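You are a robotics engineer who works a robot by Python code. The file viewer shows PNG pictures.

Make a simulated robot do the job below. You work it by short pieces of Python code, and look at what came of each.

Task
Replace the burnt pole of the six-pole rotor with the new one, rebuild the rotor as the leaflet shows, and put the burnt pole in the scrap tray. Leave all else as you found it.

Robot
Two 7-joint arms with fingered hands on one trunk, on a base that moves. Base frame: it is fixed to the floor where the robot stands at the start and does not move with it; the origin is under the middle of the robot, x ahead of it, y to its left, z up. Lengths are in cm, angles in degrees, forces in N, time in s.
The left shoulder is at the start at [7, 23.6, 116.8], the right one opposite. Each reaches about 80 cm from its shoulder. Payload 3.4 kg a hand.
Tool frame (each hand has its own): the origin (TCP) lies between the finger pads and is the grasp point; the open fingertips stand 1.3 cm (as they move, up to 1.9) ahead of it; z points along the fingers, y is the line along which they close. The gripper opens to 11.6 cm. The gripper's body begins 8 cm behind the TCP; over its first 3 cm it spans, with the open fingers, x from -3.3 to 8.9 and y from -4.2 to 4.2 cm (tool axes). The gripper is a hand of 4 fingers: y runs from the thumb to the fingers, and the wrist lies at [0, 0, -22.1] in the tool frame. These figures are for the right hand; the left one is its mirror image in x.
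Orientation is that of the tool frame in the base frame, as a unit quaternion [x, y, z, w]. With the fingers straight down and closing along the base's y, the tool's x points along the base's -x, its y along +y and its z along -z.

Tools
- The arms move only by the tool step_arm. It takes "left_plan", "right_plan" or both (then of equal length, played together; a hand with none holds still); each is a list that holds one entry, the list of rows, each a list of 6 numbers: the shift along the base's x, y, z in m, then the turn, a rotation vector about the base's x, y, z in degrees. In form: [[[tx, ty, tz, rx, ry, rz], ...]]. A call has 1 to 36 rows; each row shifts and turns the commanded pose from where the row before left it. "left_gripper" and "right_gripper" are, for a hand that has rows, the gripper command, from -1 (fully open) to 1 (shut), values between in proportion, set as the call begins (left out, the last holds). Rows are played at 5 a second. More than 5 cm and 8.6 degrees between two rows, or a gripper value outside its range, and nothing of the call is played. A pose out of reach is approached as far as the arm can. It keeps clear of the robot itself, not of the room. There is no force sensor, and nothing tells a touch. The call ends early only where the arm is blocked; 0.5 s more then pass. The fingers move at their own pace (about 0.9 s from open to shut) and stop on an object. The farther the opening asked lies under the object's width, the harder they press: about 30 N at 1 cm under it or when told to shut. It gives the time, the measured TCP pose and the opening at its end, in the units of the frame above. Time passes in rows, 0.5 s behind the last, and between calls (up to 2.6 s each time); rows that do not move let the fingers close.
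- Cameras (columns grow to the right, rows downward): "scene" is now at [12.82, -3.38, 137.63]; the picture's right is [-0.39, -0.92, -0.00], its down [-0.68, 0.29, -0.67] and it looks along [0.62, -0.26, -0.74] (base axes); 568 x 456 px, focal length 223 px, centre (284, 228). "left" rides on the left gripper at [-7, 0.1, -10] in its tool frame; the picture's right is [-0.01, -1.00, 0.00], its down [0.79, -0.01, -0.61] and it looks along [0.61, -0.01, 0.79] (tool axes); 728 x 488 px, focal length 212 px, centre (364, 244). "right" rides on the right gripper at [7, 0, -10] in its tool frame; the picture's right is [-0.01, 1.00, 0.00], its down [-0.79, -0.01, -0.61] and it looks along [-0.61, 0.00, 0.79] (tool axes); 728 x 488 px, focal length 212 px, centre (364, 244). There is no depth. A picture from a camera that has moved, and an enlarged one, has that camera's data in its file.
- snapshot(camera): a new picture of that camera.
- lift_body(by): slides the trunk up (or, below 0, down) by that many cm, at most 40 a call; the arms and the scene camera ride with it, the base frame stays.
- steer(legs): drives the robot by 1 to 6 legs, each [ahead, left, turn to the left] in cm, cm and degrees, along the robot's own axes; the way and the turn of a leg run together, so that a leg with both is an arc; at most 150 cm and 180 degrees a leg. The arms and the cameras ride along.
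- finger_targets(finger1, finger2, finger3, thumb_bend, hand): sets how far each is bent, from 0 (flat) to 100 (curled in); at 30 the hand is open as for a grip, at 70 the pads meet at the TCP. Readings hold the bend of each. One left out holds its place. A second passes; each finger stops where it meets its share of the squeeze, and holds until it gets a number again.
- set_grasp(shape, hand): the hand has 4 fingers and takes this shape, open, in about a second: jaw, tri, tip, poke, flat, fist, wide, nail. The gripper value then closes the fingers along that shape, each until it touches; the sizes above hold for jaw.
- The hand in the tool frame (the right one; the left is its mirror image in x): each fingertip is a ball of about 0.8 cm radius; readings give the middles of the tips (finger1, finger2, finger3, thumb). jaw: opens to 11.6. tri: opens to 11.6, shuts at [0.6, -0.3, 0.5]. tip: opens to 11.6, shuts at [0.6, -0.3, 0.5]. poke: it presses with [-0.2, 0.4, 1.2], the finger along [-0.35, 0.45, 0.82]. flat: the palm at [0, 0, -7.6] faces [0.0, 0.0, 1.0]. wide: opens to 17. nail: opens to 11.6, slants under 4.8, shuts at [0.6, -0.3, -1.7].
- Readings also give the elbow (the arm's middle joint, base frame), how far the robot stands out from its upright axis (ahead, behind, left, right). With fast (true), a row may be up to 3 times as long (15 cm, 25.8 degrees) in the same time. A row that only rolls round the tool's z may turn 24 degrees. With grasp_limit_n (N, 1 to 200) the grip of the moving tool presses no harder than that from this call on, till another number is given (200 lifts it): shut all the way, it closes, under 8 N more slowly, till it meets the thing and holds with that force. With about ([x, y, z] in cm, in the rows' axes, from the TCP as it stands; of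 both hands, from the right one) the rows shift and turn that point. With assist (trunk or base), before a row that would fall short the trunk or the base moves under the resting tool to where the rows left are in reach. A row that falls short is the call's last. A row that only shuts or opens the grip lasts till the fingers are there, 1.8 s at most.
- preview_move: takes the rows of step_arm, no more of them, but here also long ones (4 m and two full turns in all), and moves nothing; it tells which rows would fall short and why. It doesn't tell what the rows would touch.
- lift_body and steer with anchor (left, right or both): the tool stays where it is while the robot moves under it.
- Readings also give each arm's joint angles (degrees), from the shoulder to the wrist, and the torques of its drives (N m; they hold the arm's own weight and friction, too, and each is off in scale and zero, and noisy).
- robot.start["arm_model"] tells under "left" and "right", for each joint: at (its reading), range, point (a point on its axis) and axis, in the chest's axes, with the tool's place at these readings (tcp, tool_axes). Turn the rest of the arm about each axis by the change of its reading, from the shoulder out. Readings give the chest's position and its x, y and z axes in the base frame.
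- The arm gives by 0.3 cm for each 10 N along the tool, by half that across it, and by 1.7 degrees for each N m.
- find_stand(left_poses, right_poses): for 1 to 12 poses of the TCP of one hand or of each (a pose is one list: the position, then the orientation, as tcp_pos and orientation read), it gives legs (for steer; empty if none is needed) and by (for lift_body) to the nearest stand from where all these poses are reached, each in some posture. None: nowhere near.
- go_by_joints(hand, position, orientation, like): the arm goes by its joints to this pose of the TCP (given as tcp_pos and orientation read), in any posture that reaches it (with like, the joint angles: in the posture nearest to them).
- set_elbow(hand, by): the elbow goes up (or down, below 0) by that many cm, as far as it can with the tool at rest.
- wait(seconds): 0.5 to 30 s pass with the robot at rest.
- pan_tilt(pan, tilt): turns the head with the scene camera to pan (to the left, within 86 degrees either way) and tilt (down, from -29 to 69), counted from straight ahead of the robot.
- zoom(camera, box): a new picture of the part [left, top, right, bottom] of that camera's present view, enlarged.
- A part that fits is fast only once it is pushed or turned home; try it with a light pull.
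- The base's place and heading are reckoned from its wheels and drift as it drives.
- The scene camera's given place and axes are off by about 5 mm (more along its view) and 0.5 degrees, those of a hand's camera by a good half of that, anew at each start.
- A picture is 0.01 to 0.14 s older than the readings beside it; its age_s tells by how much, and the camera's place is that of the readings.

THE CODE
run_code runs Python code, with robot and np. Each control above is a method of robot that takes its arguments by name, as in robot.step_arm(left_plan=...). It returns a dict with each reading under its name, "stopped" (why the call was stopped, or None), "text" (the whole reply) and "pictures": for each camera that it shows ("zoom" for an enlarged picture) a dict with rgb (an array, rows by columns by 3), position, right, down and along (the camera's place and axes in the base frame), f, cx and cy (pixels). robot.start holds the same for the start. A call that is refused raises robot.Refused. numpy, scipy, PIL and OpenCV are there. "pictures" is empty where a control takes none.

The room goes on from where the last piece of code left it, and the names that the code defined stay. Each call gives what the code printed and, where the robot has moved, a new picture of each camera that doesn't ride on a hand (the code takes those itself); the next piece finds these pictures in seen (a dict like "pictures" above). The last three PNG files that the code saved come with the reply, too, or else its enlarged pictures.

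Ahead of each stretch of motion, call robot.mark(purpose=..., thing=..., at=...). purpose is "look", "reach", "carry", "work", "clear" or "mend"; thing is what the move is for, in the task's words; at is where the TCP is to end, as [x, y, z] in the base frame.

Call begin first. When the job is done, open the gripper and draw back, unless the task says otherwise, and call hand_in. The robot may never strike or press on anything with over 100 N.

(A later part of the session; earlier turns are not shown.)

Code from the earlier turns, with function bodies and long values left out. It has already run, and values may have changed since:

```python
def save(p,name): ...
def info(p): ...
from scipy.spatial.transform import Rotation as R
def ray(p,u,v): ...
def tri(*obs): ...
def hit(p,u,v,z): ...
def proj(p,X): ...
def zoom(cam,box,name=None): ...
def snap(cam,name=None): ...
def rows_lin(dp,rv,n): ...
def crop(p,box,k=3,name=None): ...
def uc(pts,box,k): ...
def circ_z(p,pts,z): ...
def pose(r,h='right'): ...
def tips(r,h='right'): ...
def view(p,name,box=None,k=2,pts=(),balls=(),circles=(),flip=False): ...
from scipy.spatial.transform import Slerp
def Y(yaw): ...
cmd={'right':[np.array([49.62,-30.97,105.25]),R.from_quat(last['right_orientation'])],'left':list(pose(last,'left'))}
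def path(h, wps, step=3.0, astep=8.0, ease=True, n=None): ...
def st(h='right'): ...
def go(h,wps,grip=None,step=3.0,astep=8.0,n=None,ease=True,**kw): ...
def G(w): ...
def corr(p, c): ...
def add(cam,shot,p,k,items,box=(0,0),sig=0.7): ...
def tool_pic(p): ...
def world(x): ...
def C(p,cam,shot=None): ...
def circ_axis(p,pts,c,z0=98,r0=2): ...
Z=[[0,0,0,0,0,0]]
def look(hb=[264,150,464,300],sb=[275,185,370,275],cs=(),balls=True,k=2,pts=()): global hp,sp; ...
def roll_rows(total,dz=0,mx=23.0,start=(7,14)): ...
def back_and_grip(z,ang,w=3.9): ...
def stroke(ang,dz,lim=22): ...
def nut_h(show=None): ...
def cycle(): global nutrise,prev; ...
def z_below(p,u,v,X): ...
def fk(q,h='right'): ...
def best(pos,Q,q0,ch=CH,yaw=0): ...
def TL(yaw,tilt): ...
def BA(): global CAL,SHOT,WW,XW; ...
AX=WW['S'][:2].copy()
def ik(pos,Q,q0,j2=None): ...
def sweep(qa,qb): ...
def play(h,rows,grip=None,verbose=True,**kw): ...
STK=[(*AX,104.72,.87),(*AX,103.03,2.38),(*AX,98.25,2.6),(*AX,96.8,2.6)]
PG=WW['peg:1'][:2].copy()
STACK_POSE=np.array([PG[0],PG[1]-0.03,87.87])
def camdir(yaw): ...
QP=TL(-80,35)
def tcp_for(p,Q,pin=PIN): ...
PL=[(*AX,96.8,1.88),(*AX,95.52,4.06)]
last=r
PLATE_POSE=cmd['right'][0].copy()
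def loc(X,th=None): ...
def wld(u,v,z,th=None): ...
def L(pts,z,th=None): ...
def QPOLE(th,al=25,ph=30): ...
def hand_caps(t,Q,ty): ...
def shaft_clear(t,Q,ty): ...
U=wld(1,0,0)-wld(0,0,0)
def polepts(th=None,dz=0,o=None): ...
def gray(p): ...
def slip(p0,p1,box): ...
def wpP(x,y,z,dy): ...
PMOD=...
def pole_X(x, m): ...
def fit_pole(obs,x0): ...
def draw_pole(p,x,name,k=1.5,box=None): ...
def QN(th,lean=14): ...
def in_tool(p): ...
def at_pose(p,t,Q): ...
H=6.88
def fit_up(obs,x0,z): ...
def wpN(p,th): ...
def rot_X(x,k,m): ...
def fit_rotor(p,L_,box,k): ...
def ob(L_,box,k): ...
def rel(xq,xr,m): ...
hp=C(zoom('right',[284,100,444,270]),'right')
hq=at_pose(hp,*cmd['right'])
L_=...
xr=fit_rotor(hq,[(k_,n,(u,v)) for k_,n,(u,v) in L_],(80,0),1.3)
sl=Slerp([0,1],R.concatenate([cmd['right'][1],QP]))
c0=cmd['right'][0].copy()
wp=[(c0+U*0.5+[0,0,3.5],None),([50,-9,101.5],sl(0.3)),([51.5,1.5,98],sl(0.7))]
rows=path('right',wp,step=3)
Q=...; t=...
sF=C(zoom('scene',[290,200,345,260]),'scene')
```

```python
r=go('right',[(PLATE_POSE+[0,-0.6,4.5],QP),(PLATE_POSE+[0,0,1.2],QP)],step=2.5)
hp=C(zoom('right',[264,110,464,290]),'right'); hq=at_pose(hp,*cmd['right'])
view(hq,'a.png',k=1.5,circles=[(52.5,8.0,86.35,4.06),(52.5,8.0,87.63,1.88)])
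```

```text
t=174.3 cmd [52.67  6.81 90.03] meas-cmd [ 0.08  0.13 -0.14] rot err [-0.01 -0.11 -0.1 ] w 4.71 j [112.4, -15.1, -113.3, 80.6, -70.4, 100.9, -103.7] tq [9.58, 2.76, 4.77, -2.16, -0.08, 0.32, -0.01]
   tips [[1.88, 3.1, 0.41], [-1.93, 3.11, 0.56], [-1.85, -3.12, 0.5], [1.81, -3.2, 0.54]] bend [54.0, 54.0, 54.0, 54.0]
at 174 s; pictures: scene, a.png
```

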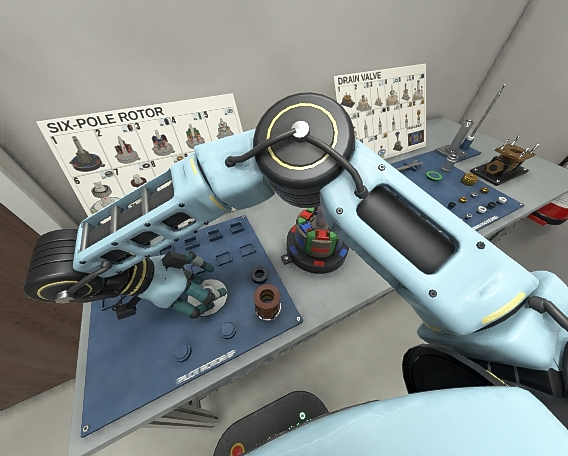

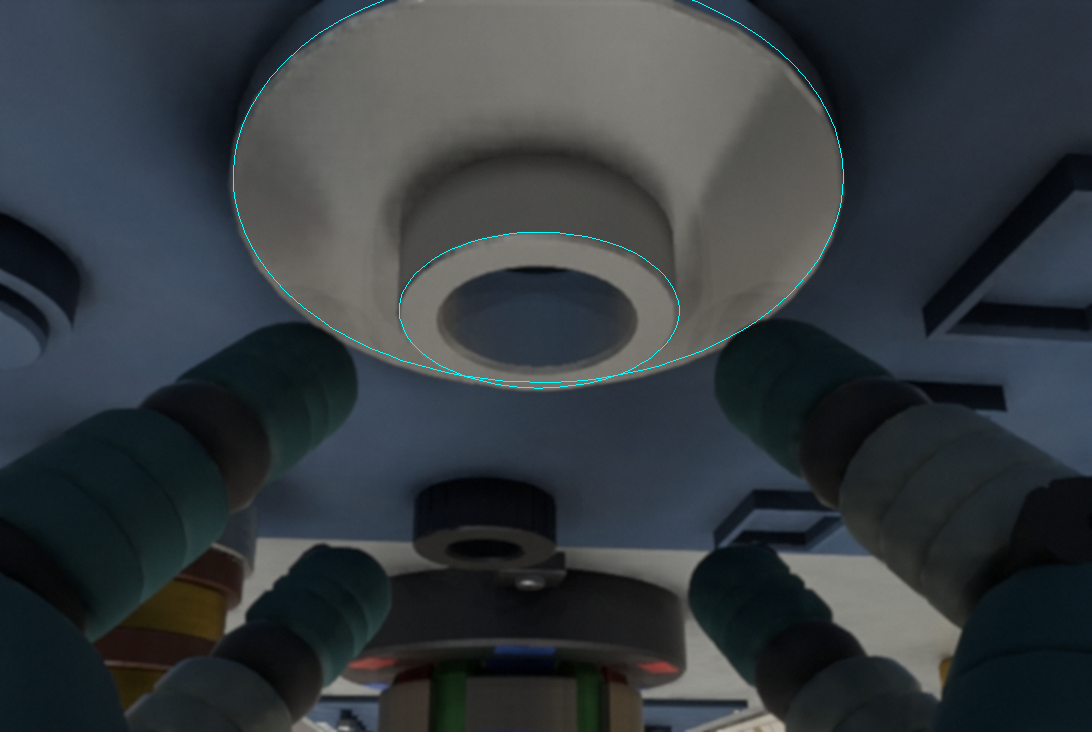

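```python
r=go('right',[([52.67,6.81,88.8],QP)],step=0.6)
r=play('right',Z*8,1,grasp_limit_n=18)
hpP0=C(zoom('right',[264,120,464,300]),'right'); refP=(cmd['right'][0].copy(),cmd['right'][1])
robot.mark(purpose="carry",thing="end plate",at=[56.05,-21.33,97.95])
r=go('right',[([52.67,6.81,90.3],QP)],step=0.5)
hp=C(zoom('right',[264,120,464,300]),'right'); print(slip(hpP0,hp,(270,110,460,270)))
view(at_pose(hp,*cmd['right']),'a.png',k=1.2,circles=[(52.5,8.0,87.88,4.06),(52.5,8.0,89.16,1.88)])
```

```text
t=175.3 cmd [52.67  6.81 88.8 ] meas-cmd [ 0.03  0.08 -0.02] rot err [-0.11 -0.07 -0.2 ] w 4.71 j [111.1, -15.5, -114.3, 80.5, -71.1, 100.0, -103.2] tq [8.34, 1.24, 4.5, -2.15, 0.11, -0.33, -0.07]
   tips [[1.88, 3.1, 0.41], [-1.93, 3.11, 0.56], [-1.85, -3.12, 0.5], [1.79, -3.15, 0.47]] bend [54.0, 54.0, 54.0, 54.0]
t=177.6 cmd [52.67  6.81 88.8 ] meas-cmd [-0.09  0.23  0.04] rot err [ 0.15 -0.1  -0.1 ] w 2.2 j [111.1, -15.5, -114.2, 80.4, -71.1, 99.9, -103.2] tq [9.11, 1.85, 4.56, -1.72, 0.09, -0.25, -0.06]
   tips [[1.85, 2.4, 0.42], [-1.94, 0.56, 0.36], [-1.79, -0.39, 0.43], [1.78, -2.25, 0.43]] bend [59.0, 72.0, 72.0, 58.0]
t=179.1 cmd [52.67  6.81 90.3 ] meas-cmd [ 0.11  0.14 -0.16] rot err [-0.09 -0.04 -0.13] w 2.15 j [112.4, -14.9, -113.0, 80.6, -70.5, 101.3, -103.8] tq [10.31, 2.03, 5.22, -2.43, -0.1, 0.54, -0.05]
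   tips [[1.9, 2.52, 0.45], [-1.93, 0.49, 0.46], [-1.79, -0.39, 0.43], [1.78, -2.25, 0.43]] bend [58.0, 71.0, 71.0, 59.0]
(4, 0, 0.97)
at 179 s; pictures: scene, a.png
```

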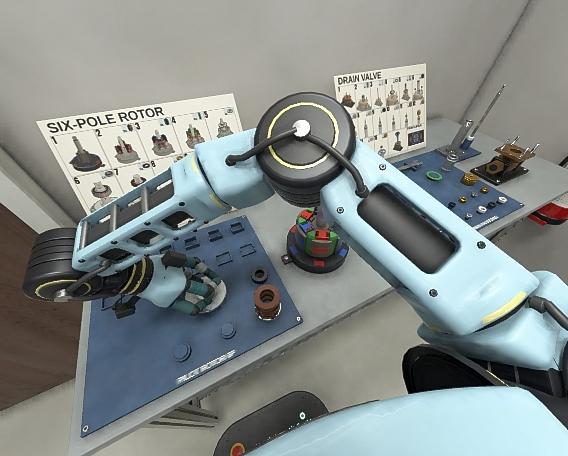

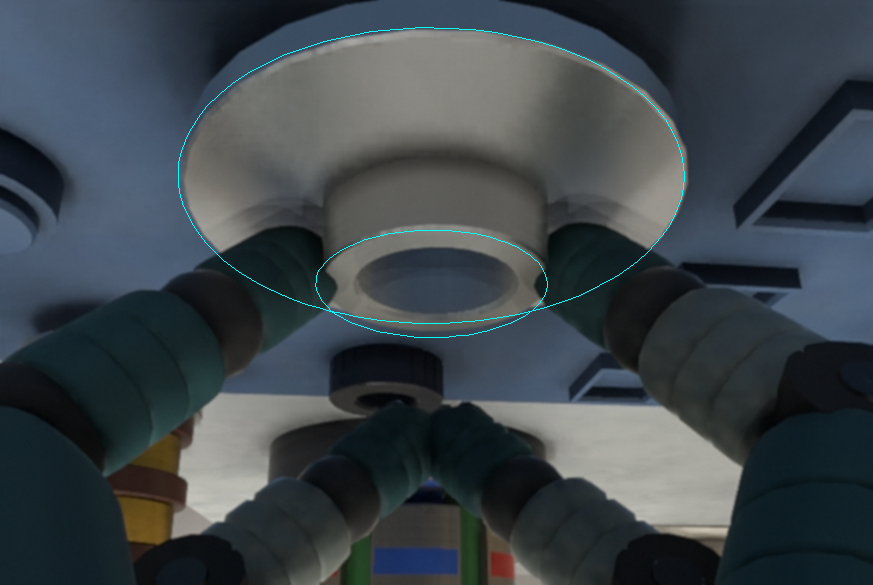

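```python
r=go('right',[([52.8,6,95],None),([54.2,-6,106],None),([55.5,-16.5,109.5],None),([55.97,-21.38,109.2],None),([55.97,-21.4,108.3],None)],step=2.6)
hp=C(zoom('right',[264,120,464,300]),'right'); print(slip(hpP0,hp,(270,110,460,270)))
sp=C(zoom('scene',[298,160,358,220]),'scene')
dz=108.3-97.92
view(sp,'b.png',k=1.8,circles=[(*AX,95.52+dz,4.06),(*AX,96.8+dz,1.88),(*AX,102.75,1.25)])
view(hp,'a.png',k=1.2,circles=[(*AX,95.52+dz,4.06),(*AX,96.8+dz,1.88)])
```

```text
t=183.2 cmd [ 55.97 -21.4  108.3 ] meas-cmd [ 0.01  0.02 -0.01] rot err [-0.11 -0.07 -0.2 ] w 2.1 j [148.5, 36.1, -126.4, 110.8, -71.4, 106.0, -135.6] tq [7.98, -2.03, 4.9, -3.46, -0.37, 0.37, 0.02]
   tips [[1.9, 2.52, 0.45], [-1.93, 0.49, 0.46], [-1.79, -0.39, 0.43], [1.78, -2.25, 0.43]] bend [59.0, 72.0, 71.0, 59.0]
(3, 0, 0.85)
at 183 s; pictures: scene, b.png, a.png
```

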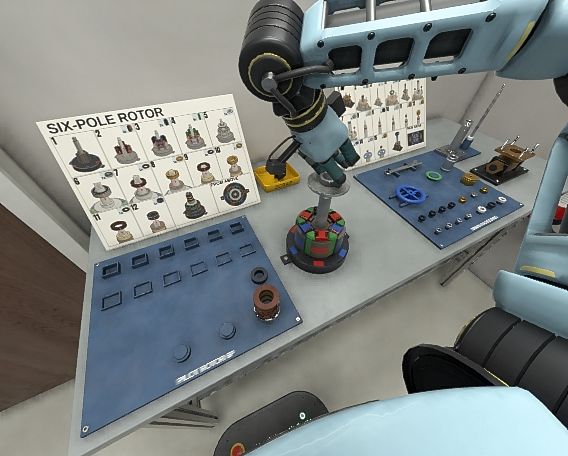

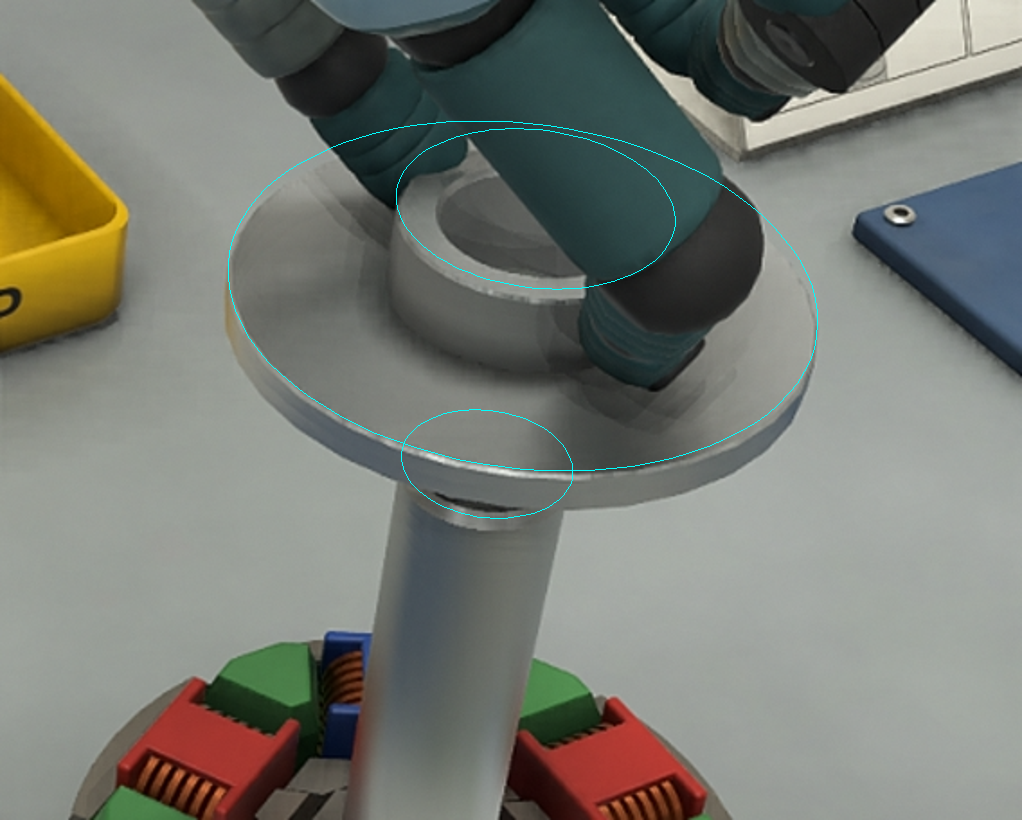

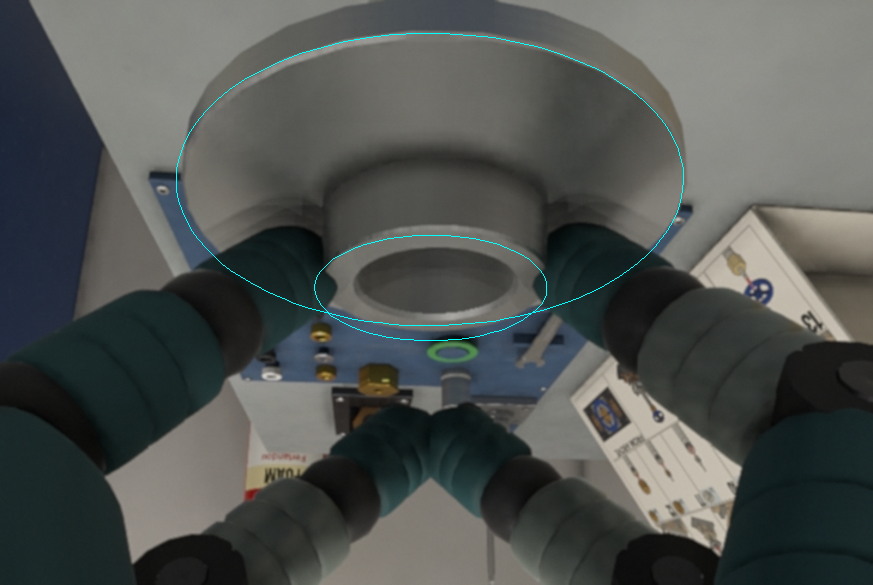

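```python
hpP1=hp
r=go('right',[([55.99,-21.37,104.9],None)],step=0.55)
hp=C(zoom('right',[264,120,464,300]),'right'); s_=slip(hpP1,hp,(200,10,520,130)); print(s_)
if abs(s_[0])+abs(s_[1])<14:
    r=go('right',[([56.0,-21.37,98.6],None)],step=1.0)
    hp=C(zoom('right',[264,120,464,300]),'right'); print(slip(hpP1,hp,(200,10,520,130)))
dz=cmd['right'][0][2]-97.92
sp=C(zoom('scene',[285,185,355,260]),'scene')
view(sp,'b.png',k=1.4,circles=[(*AX,95.52+dz,4.06)]); view(hp,'a.png',k=1.1,circles=[(*AX,95.52+dz,4.06),(*AX,96.8+dz,1.88)])
```

```text
t=185.3 cmd [ 55.99 -21.37 104.9 ] meas-cmd [0.11 0.17 0.04] rot err [-0.09 -0.04 -0.13] w 2.15 j [145.3, 36.6, -127.6, 114.2, -73.8, 102.8, -131.8] tq [8.08, -1.72, 4.91, -3.19, -0.35, 0.31, 0.01]
   tips [[1.9, 2.52, 0.45], [-1.93, 0.49, 0.46], [-1.79, -0.39, 0.43], [1.78, -2.25, 0.43]] bend [59.0, 72.0, 71.0, 59.0]
(-2, 2, 0.77)
t=187.5 cmd [ 56.   -21.37  98.6 ] meas-cmd [0.07 0.09 0.01] rot err [-0.11 -0.07 -0.2 ] w 2.15 j [139.7, 36.0, -131.5, 118.5, -78.7, 96.1, -125.5] tq [8.87, -1.56, 4.86, -2.96, -0.35, 0.4, -0.02]
   tips [[1.9, 2.52, 0.45], [-1.93, 0.49, 0.46], [-1.79, -0.39, 0.43], [1.78, -2.25, 0.43]] bend [59.0, 72.0, 71.0, 59.0]
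(5, 121, 0.55)
at 187 s; pictures: scene, b.png, a.png
```

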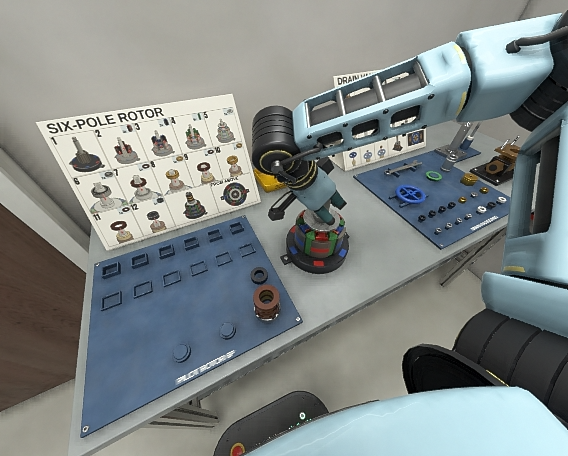

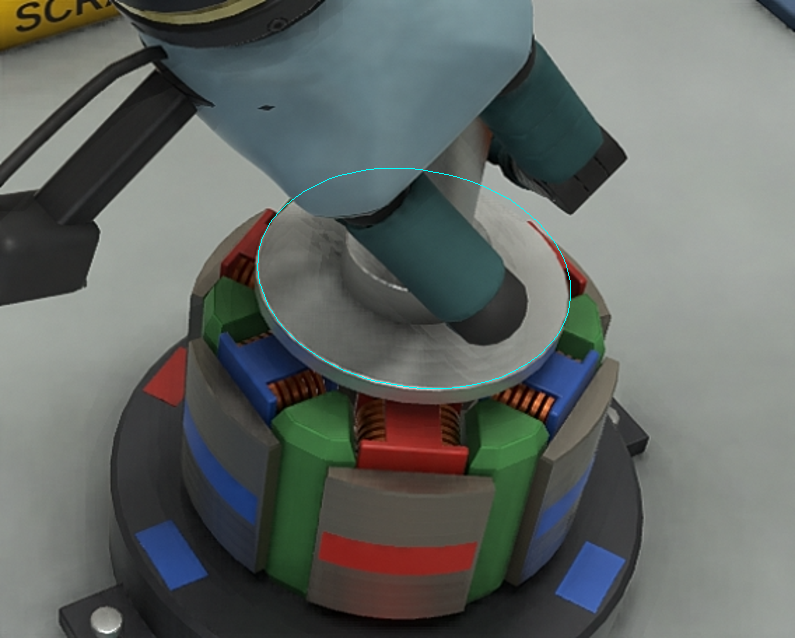

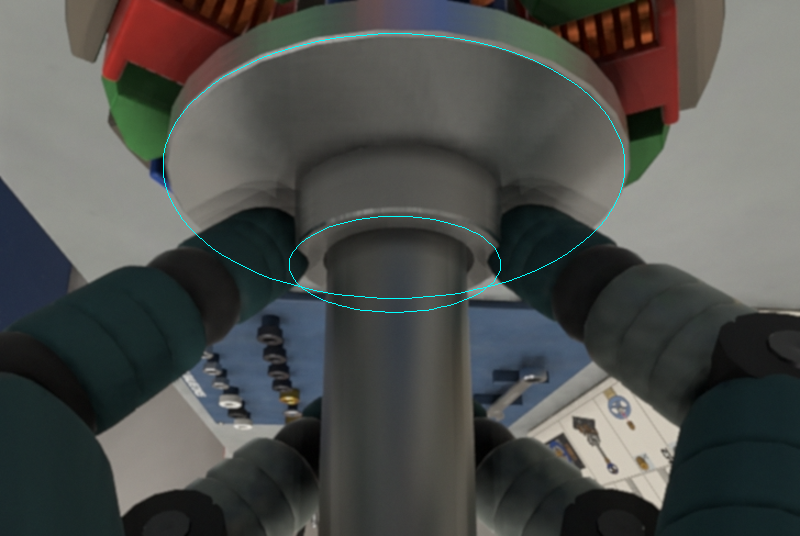

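```python
r=go('right',[([56.0,-21.37,97.93],None)],step=0.4)
robot.mark(purpose="clear",thing="end plate",at=[54.8,-14,101.5])
r=play('right',Z,G(5.2),verbose=False)
c0=cmd['right'][0].copy()
wp=[(c0+camdir(-80)*0.7+[0,0,1.6],None),(c0+camdir(-80)*7+[0,0,4],TL(-80,28)),([47,-5.5,101],TL(-80,6)),([*STACK_POSE[:2],97.5],Y(-80))]
rows=path('right',wp,step=3)
t,Q=cmd['right'][0].copy(),cmd['right'][1]
for w in rows:
    t=t+np.array(w[:3])*100;Q=R.from_rotvec(np.radians(w[3:]))*Q;print(min(shaft_clear(t,Q,3.4).values()),end=' | ')
robot.mark(purpose="reach",thing="bearing and rings",at=[float(x) for x in STACK_POSE])
r=play('right',rows)
r=robot.set_grasp(shape='jaw',hand='right'); last=r
sp=C(zoom('scene',[290,185,350,255]),'scene'); view(sp,'b.png',k=1.5,circles=[(*AX,96.8,1.88),(*AX,95.52,4.06)])
hp=C(zoom('right',[284,110,444,260]),'right'); hq=at_pose(hp,*cmd['right'])
SC=[(*PG,86.7+6.23,2.38),(*PG,86.7+1.45,2.6)]
view(hq,'a.png',k=1.4,circles=SC)
```

```text
t=188.6 cmd [ 56.   -21.37  97.93] meas-cmd [ 0.01  0.19 -0.01] rot err [-0.02 -0.29 -0.12] w 2.15 j [139.0, 35.9, -131.7, 118.7, -79.4, 95.5, -124.8] tq [7.88, -1.59, 4.51, -1.82, 0.23, -0.19, -0.05]
   tips [[1.9, 2.44, 0.42], [-1.93, 0.49, 0.46], [-1.79, -0.39, 0.43], [1.78, -2.25, 0.43]] bend [59.0, 72.0, 71.0, 59.0]
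1.35 | 1.38 | 1.83 | 3.6 | 5.75 | 8.43 | 11.05 | 12.86 | 14.09 | 15.06 | t=194.5 cmd [44.65 -2.8  97.5 ] meas-cmd [ 0.13  0.09 -0.02] rot err [0.16 0.01 0.14] w 5.13 j [136.2, 34.9, -111.6, 130.1, -55.9, 73.4, -107.4] tq [6.83, -1.2, 4.49, -3.23, -0.02, -0.05, -0.04]
   tips [[1.88, 3.38, 0.49], [-1.98, 3.37, 0.56], [-1.87, -3.3, 0.46], [1.82, -3.37, 0.38]] bend [52.0, 52.0, 52.0, 52.0]
at 195 s; pictures: scene, b.png, a.png
```

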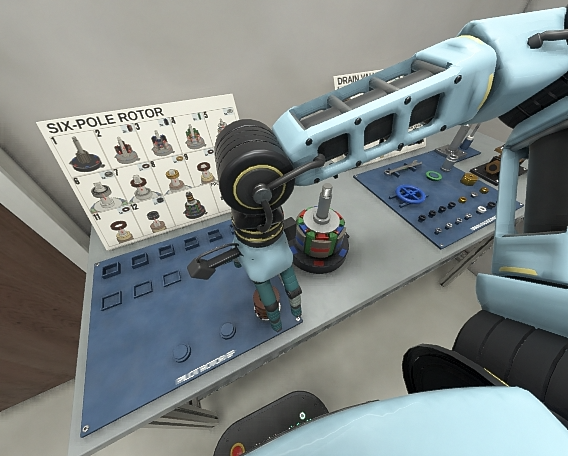

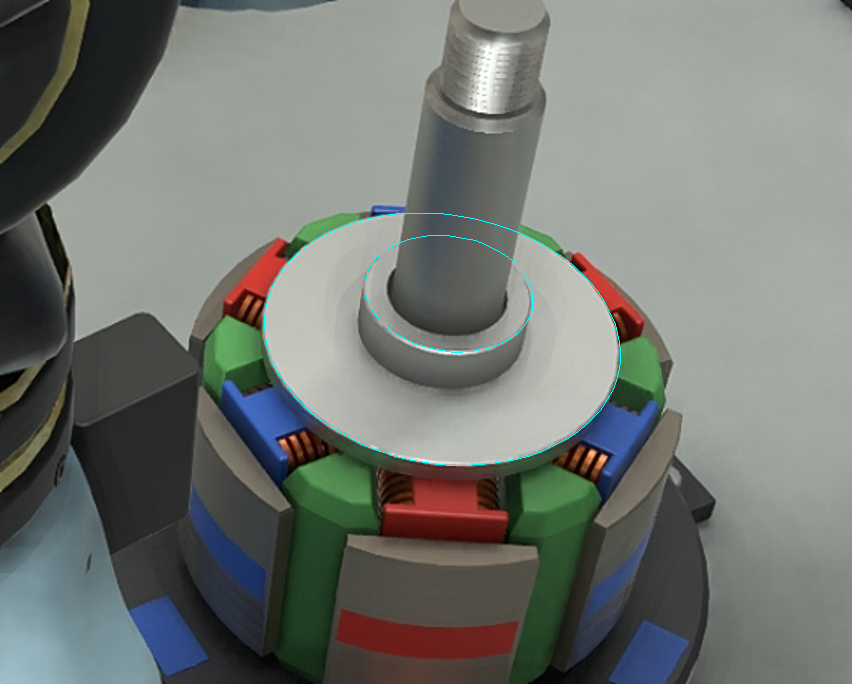

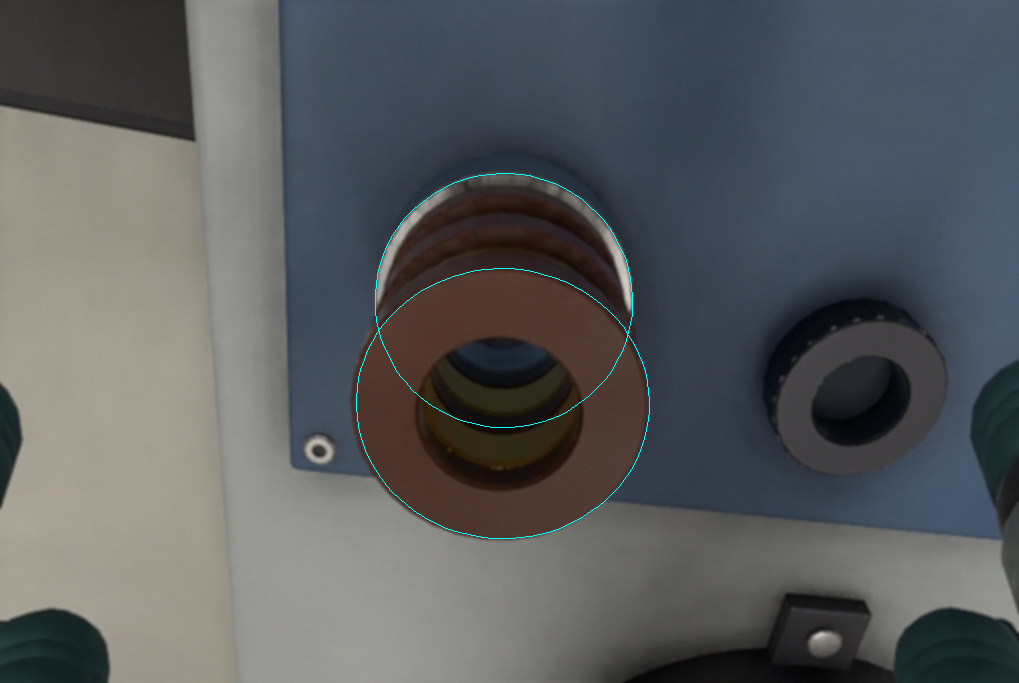

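```python
r=go('right',[([44.63,-2.79,91],None),([44.63,-2.79,87.88],None)],grip=G(6.0),step=2.0)
r=play('right',Z*6,1,grasp_limit_n=15)
hpK0=C(zoom('right',[234,130,494,380]),'right')
robot.mark(purpose="carry",thing="bearing and rings",at=[*AX,98.0])
r=go('right',[([44.63,-2.79,89.9],None)],step=0.6)
hp=C(zoom('right',[234,130,494,380]),'right'); print(slip(hpK0,hp,(260,130,470,420)))
d=np.array([44.63-AX[0],-2.79-AX[1],89.9-98.0,0])
view(at_pose(hp,*cmd['right']),'a.png',k=1.3,circles=[np.array(c)+d for c in STK[1:]])
```

```text
t=197.3 cmd [44.63 -2.79 87.88] meas-cmd [0.16 0.01 0.05] rot err [0.07 0.09 0.14] w 5.95 j [128.3, 28.9, -122.9, 133.5, -71.5, 59.8, -100.4] tq [7.76, -0.72, 4.55, -1.99, -0.02, -0.12, -0.07]
   tips [[1.96, 3.79, 0.4], [-1.89, 3.87, 0.49], [-1.97, -3.75, 0.48], [1.71, -3.85, 0.44]] bend [50.0, 50.0, 50.0, 49.0]
t=199.6 cmd [44.63 -2.79 87.88] meas-cmd [ 0.06  0.   -0.04] rot err [0.31 0.19 0.3 ] w 3.55 j [128.3, 28.9, -123.0, 133.6, -71.7, 59.7, -100.3] tq [8.79, -0.06, 5.36, -2.46, -0.13, -0.13, -0.02]
   tips [[1.92, 2.5, 0.39], [-1.9, 2.5, 0.37], [-1.89, -2.39, 0.37], [1.88, -2.52, 0.39]] bend [58.0, 59.0, 59.0, 57.0]
t=201.1 cmd [44.63 -2.79 89.9 ] meas-cmd [ 0.09 -0.03 -0.19] rot err [0.24 0.1  0.14] w 3.5 j [130.0, 30.6, -120.4, 133.5, -68.3, 62.6, -101.9] tq [8.59, 0.15, 5.88, -2.5, 0.16, 0.02, -0.06]
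   tips [[1.92, 2.5, 0.39], [-1.83, 2.4, 0.36], [-1.92, -2.4, 0.55], [1.95, -2.42, 0.43]] bend [58.0, 59.0, 59.0, 58.0]
(1, 0, 0.94)
at 201 s; pictures: scene, a.png
```

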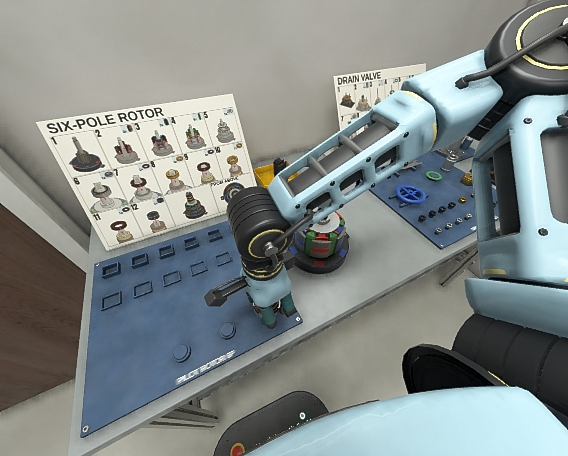

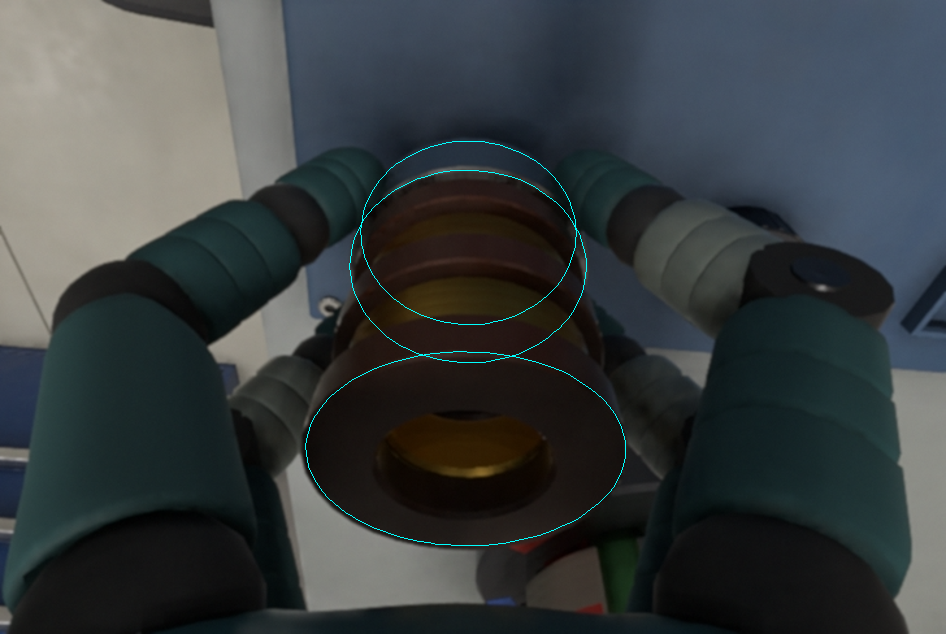

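```python
r=go('right',[([44.65,-2.85,93],None),([46,-4.8,100],None),([52.5,-14.8,107.7],None),([AX[0]-0.08,AX[1]-0.03,107.4],None),([AX[0]-0.08,AX[1]-0.03,106.6],None)],step=2.0)
hp=C(zoom('right',[234,60,494,380]),'right'); hq=at_pose(hp,*cmd['right'])
d=np.array([0,0,8.6,0])
view(hq,'a.png',k=1.7,box=(150,0,580,488),circles=[np.array(c)+d for c in STK[1:]]+PL)
sp=C(zoom('scene',[298,150,358,235]),'scene'); view(sp,'b.png',k=1.8,box=(80,0,480,456),circles=[np.array(c)+d for c in STK[1:]]+PL+[(*AX,102.7,1.25)])
```

```text
t=206.5 cmd [ 55.8  -20.17 106.6 ] meas-cmd [ 0.17 -0.08 -0.1 ] rot err [0.24 0.1  0.14] w 3.44 j [139.3, 56.7, -115.5, 106.4, -60.6, 99.2, -144.1] tq [9.24, -4.16, 6.76, -2.91, 0.07, -0.04, -0.05]
   tips [[1.92, 2.5, 0.39], [-1.83, 2.4, 0.36], [-1.92, -2.4, 0.55], [1.95, -2.42, 0.43]] bend [58.0, 59.0, 59.0, 58.0]
at 207 s; pictures: scene, a.png, b.png
```

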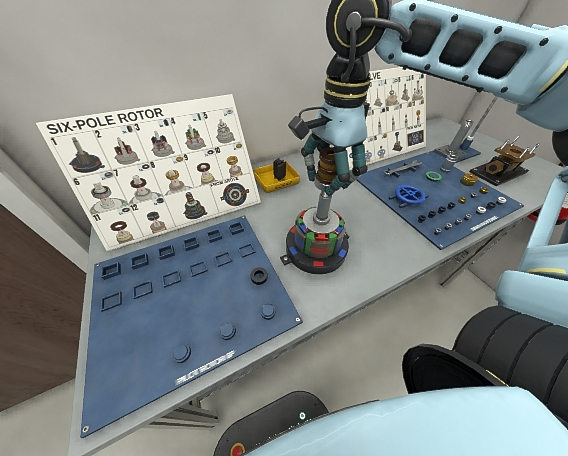

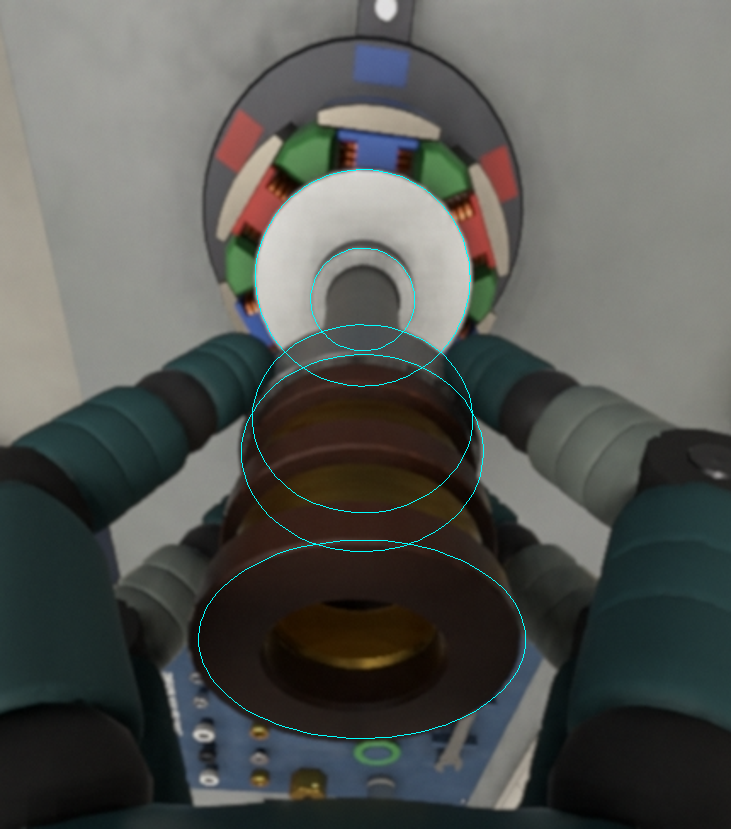

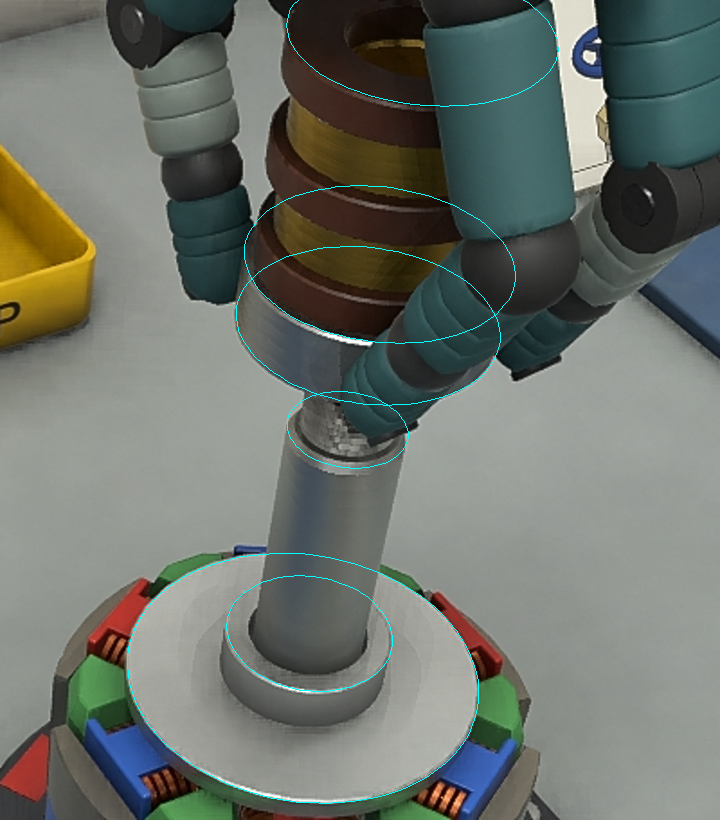

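```python
hpK1=C(zoom('right',[234,130,494,380]),'right')
XY=[AX[0]-0.03,AX[1]-0.03]
ok=True
for z in (103.2,100.4,98.2):
    r=go('right',[([*XY,z],None)],step=0.55)
    hp=C(zoom('right',[234,130,494,380]),'right'); s_=slip(hpK1,hp,(235,215,300,400)); s2_=slip(hpK1,hp,(290,120,440,290)); print(s_,s2_)
    if abs(s_[1])>7 or abs(s2_[1])>7 or last['right_tcp_pos'][2]-z>0.3: break
d=np.array([0,0,cmd['right'][0][2]-98.0,0])
view(at_pose(hp,*cmd['right']),'a.png',k=1.3,circles=[STK[0]]+[np.array(c)+d for c in STK[1:]])
sp=C(zoom('scene',[290,165,360,250]),'scene'); view(sp,'b.png',k=1.6,circles=[np.array(c)+d for c in STK[1:]])
```

```text
t=208.8 cmd [ 55.85 -20.17 103.2 ] meas-cmd [ 0.04 -0.04 -0.11] rot err [0.24 0.1  0.14] w 3.39 j [136.3, 58.9, -116.6, 110.3, -64.0, 95.5, -143.0] tq [9.36, -3.8, 6.73, -2.57, 0.08, 0.01, -0.03]
   tips [[1.92, 2.5, 0.39], [-1.83, 2.4, 0.36], [-1.92, -2.4, 0.55], [1.95, -2.42, 0.43]] bend [58.0, 59.0, 59.0, 58.0]
(0, 0, 0.98) (0, 0, 0.94)
t=210.7 cmd [ 55.85 -20.17 100.4 ] meas-cmd [ 0.07 -0.11 -0.01] rot err [0.24 0.1  0.14] w 3.39 j [135.3, 59.7, -119.7, 112.9, -66.1, 91.6, -142.5] tq [8.66, -3.8, 7.22, -2.32, 0.32, -0.27, -0.07]
   tips [[1.92, 2.5, 0.39], [-1.83, 2.4, 0.36], [-1.92, -2.4, 0.55], [1.95, -2.42, 0.43]] bend [58.0, 59.0, 59.0, 58.0]
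(0, 0, 0.99) (0, 0, 0.93)
t=212.4 cmd [ 55.85 -20.17  98.2 ] meas-cmd [ 0.11  0.01 -0.1 ] rot err [0.24 0.1  0.14] w 3.38 j [133.1, 60.7, -120.6, 114.7, -68.6, 89.3, -141.9] tq [9.61, -3.62, 7.21, -2.17, 0.28, 0.05, -0.05]
   tips [[1.92, 2.5, 0.39], [-1.83, 2.4, 0.36], [-1.92, -2.4, 0.55], [1.95, -2.42, 0.43]] bend [58.0, 59.0, 59.0, 58.0]
(-1, 1, 0.94) (0, 0, 0.83)
at 212 s; pictures: scene, a.png, b.png
```

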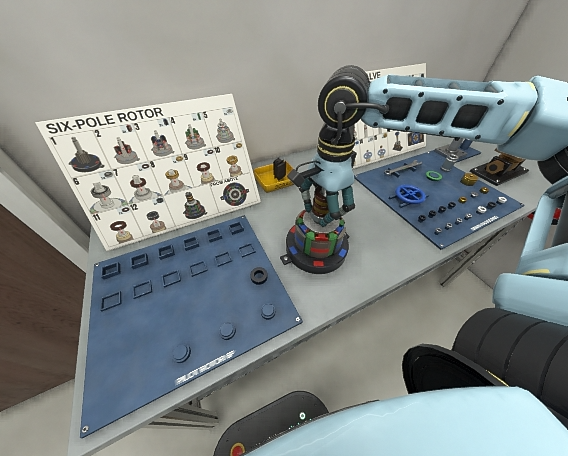

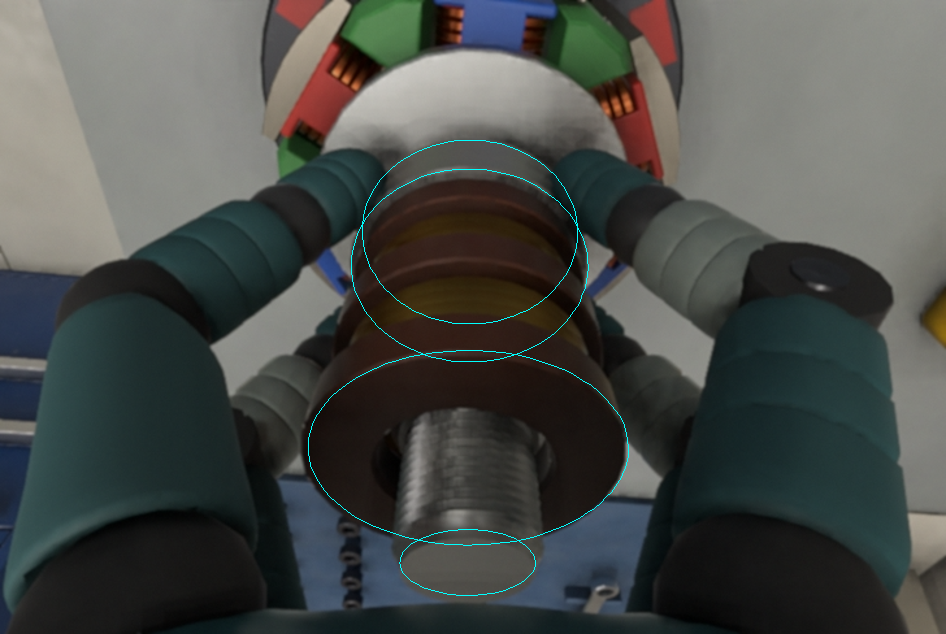

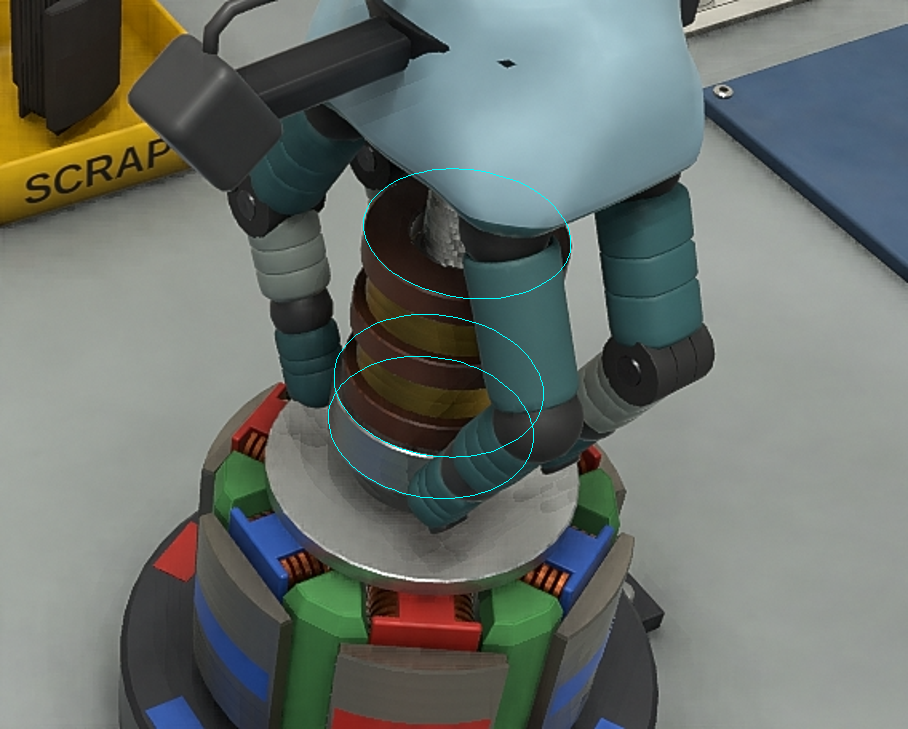

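```python
r=go('right',[([*XY,97.95],None)],step=0.3)
robot.mark(purpose="clear",thing="bearing and rings",at=[*XY,107.5])
r=play('right',Z,G(5.8),verbose=False)
r=go('right',[([*XY,104],None),([XY[0]-0.1,XY[1]+0.5,107.3],None)],step=2.4,ease=False,verbose=False)
robot.mark(purpose="reach",thing="nut",at=[53,-3.65,87.3])
r=go('right',[([55,-14.5,107.8],Y(-75)),([53.3,-5,98],Y(-65)),([52.95,-3.65,91.0],Y(-62))],grip=G(4.2),step=3.2)
hp=C(zoom('right',[284,130,444,260]),'right'); hq=at_pose(hp,*cmd['right'])
view(hq,'a.png',k=1.2,circles=[(52.95,-3.65,87.2,1.88),(52.95,-3.65,87.2,1.08)])
sp=C(zoom('scene',[290,175,360,265]),'scene'); view(sp,'b.png',k=1.6,circles=STK+[PL[1]])
```

```text
t=213.3 cmd [ 55.85 -20.17  97.95] meas-cmd [-0.04 -0.01  0.04] rot err [0.24 0.1  0.14] w 3.38 j [132.8, 60.6, -120.6, 114.7, -68.8, 89.0, -141.8] tq [8.54, -4.67, 6.9, -2.1, 0.28, -0.27, -0.03]
   tips [[1.92, 2.5, 0.39], [-1.83, 2.4, 0.36], [-1.92, -2.4, 0.55], [1.95, -2.42, 0.43]] bend [58.0, 59.0, 59.0, 58.0]
t=218.7 cmd [52.95 -3.65 91.  ] meas-cmd [0.02 0.09 0.04] rot err [ 0.16  0.04 -0.01] w 4.29 j [123.1, 32.2, -117.9, 117.2, -68.3, 70.5, -133.8] tq [9.32, -0.28, 5.76, -2.06, 0.0, -0.1, -0.04]
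   tips [[1.87, 2.93, 0.28], [-1.96, 2.9, 0.34], [-1.87, -2.95, 0.41], [1.95, -2.91, 0.4]] bend [56.0, 56.0, 56.0, 55.0]
at 219 s; pictures: scene, a.png, b.png
```

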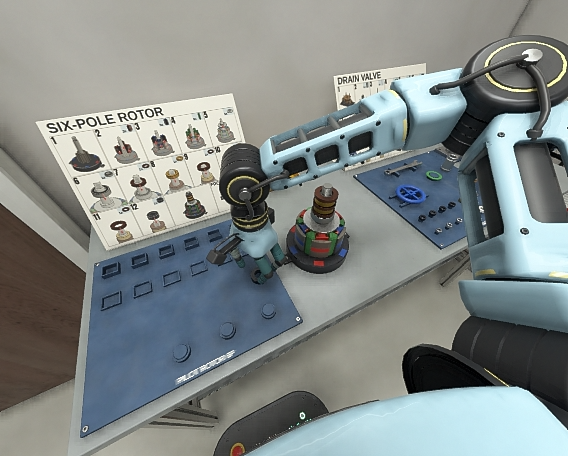

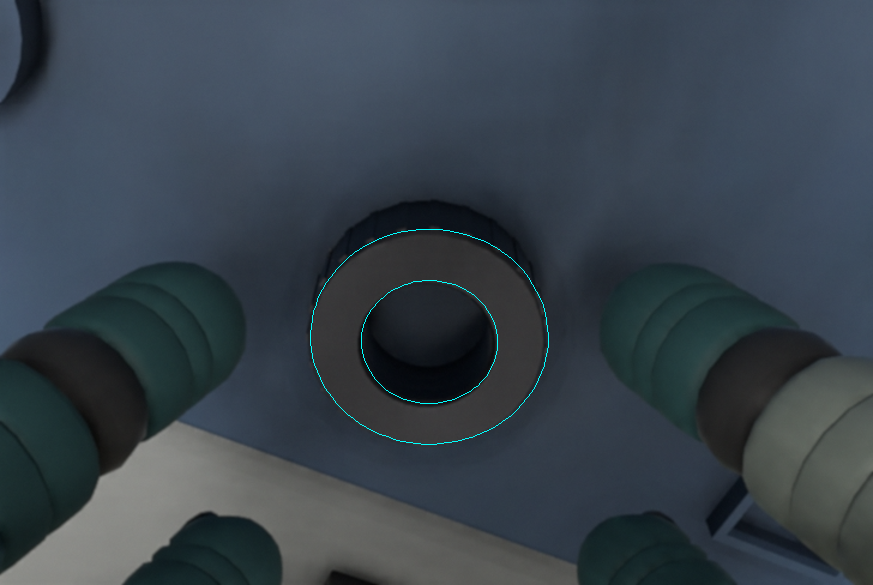

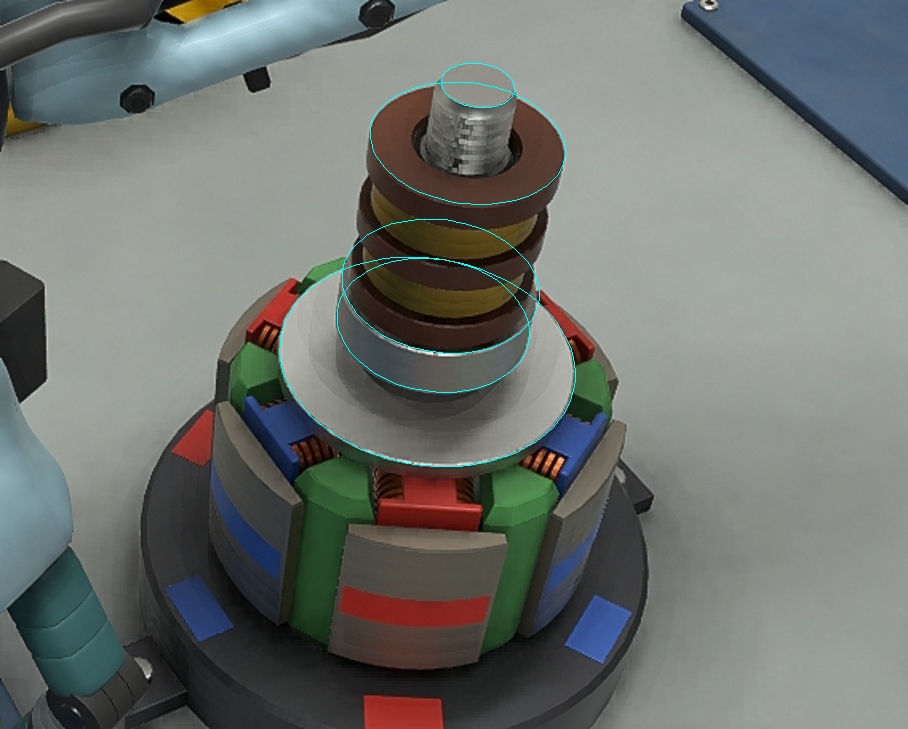

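```python
r=go('right',[([52.95,-3.66,88.5],None),([52.95,-3.66,87.28],None)],step=1.2)
r=play('right',Z*5,1,grasp_limit_n=12)
hpU0=C(zoom('right',[304,180,424,270]),'right')
robot.mark(purpose="carry",thing="nut",at=[*AX,105.2])
r=go('right',[([52.95,-3.7,90],None),([53.3,-5,99],None),([55,-14.5,108.2],None),([*XY,107.8],None),([*XY,106.7],None)],step=2.8)
hp=C(zoom('right',[284,120,444,280]),'right'); hq=at_pose(hp,*cmd['right'])
view(hq,'a.png',k=1.7,box=(130,0,600,488),circles=[(*XY,106.62,1.88),(*XY,106.62,1.08),STK[0],STK[1],(*AX,103.03,1.35)])
sp=C(zoom('scene',[303,165,348,215]),'scene'); view(sp,'b.png',k=1.5,circles=[(*XY,106.62,1.88),(*XY,105.22,1.88),STK[0],STK[1]])
```

```text
t=220.1 cmd [52.95 -3.66 87.28] meas-cmd [ 0.02  0.21 -0.05] rot err [ 0.16  0.04 -0.01] w 4.29 j [119.0, 30.8, -120.6, 117.5, -73.4, 66.4, -131.6] tq [9.41, -0.98, 5.37, -1.59, 0.0, -0.11, 0.01]
   tips [[1.87, 2.93, 0.28], [-1.96, 2.9, 0.34], [-1.87, -2.95, 0.41], [1.95, -2.91, 0.4]] bend [56.0, 56.0, 56.0, 55.0]
t=222.3 cmd [52.95 -3.66 87.28] meas-cmd [ 0.01  0.21 -0.07] rot err [ 0.16  0.04 -0.01] w 1.57 j [119.0, 30.8, -120.6, 117.5, -73.4, 66.4, -131.6] tq [10.04, -0.62, 5.93, -1.75, 0.04, -0.02, -0.06]
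   tips [[1.9, 1.02, 0.35], [-1.92, 1.92, 0.41], [-1.9, -1.89, 0.51], [1.89, -0.94, 0.27]] bend [69.0, 63.0, 62.0, 67.0]
t=225.7 cmd [ 55.85 -20.17 106.7 ] meas-cmd [0.1  0.09 0.  ] rot err [ 0.16  0.04 -0.01] w 1.56 j [138.1, 56.7, -113.6, 106.0, -61.0, 100.1, -161.6] tq [8.74, -3.74, 5.71, -2.26, 0.0, -0.05, -0.04]
   tips [[1.9, 0.87, 0.19], [-1.92, 1.92, 0.41], [-1.91, -1.86, 0.4], [1.91, -0.77, 0.2]] bend [70.0, 63.0, 63.0, 67.0]
at 226 s; pictures: scene, a.png, b.png
```

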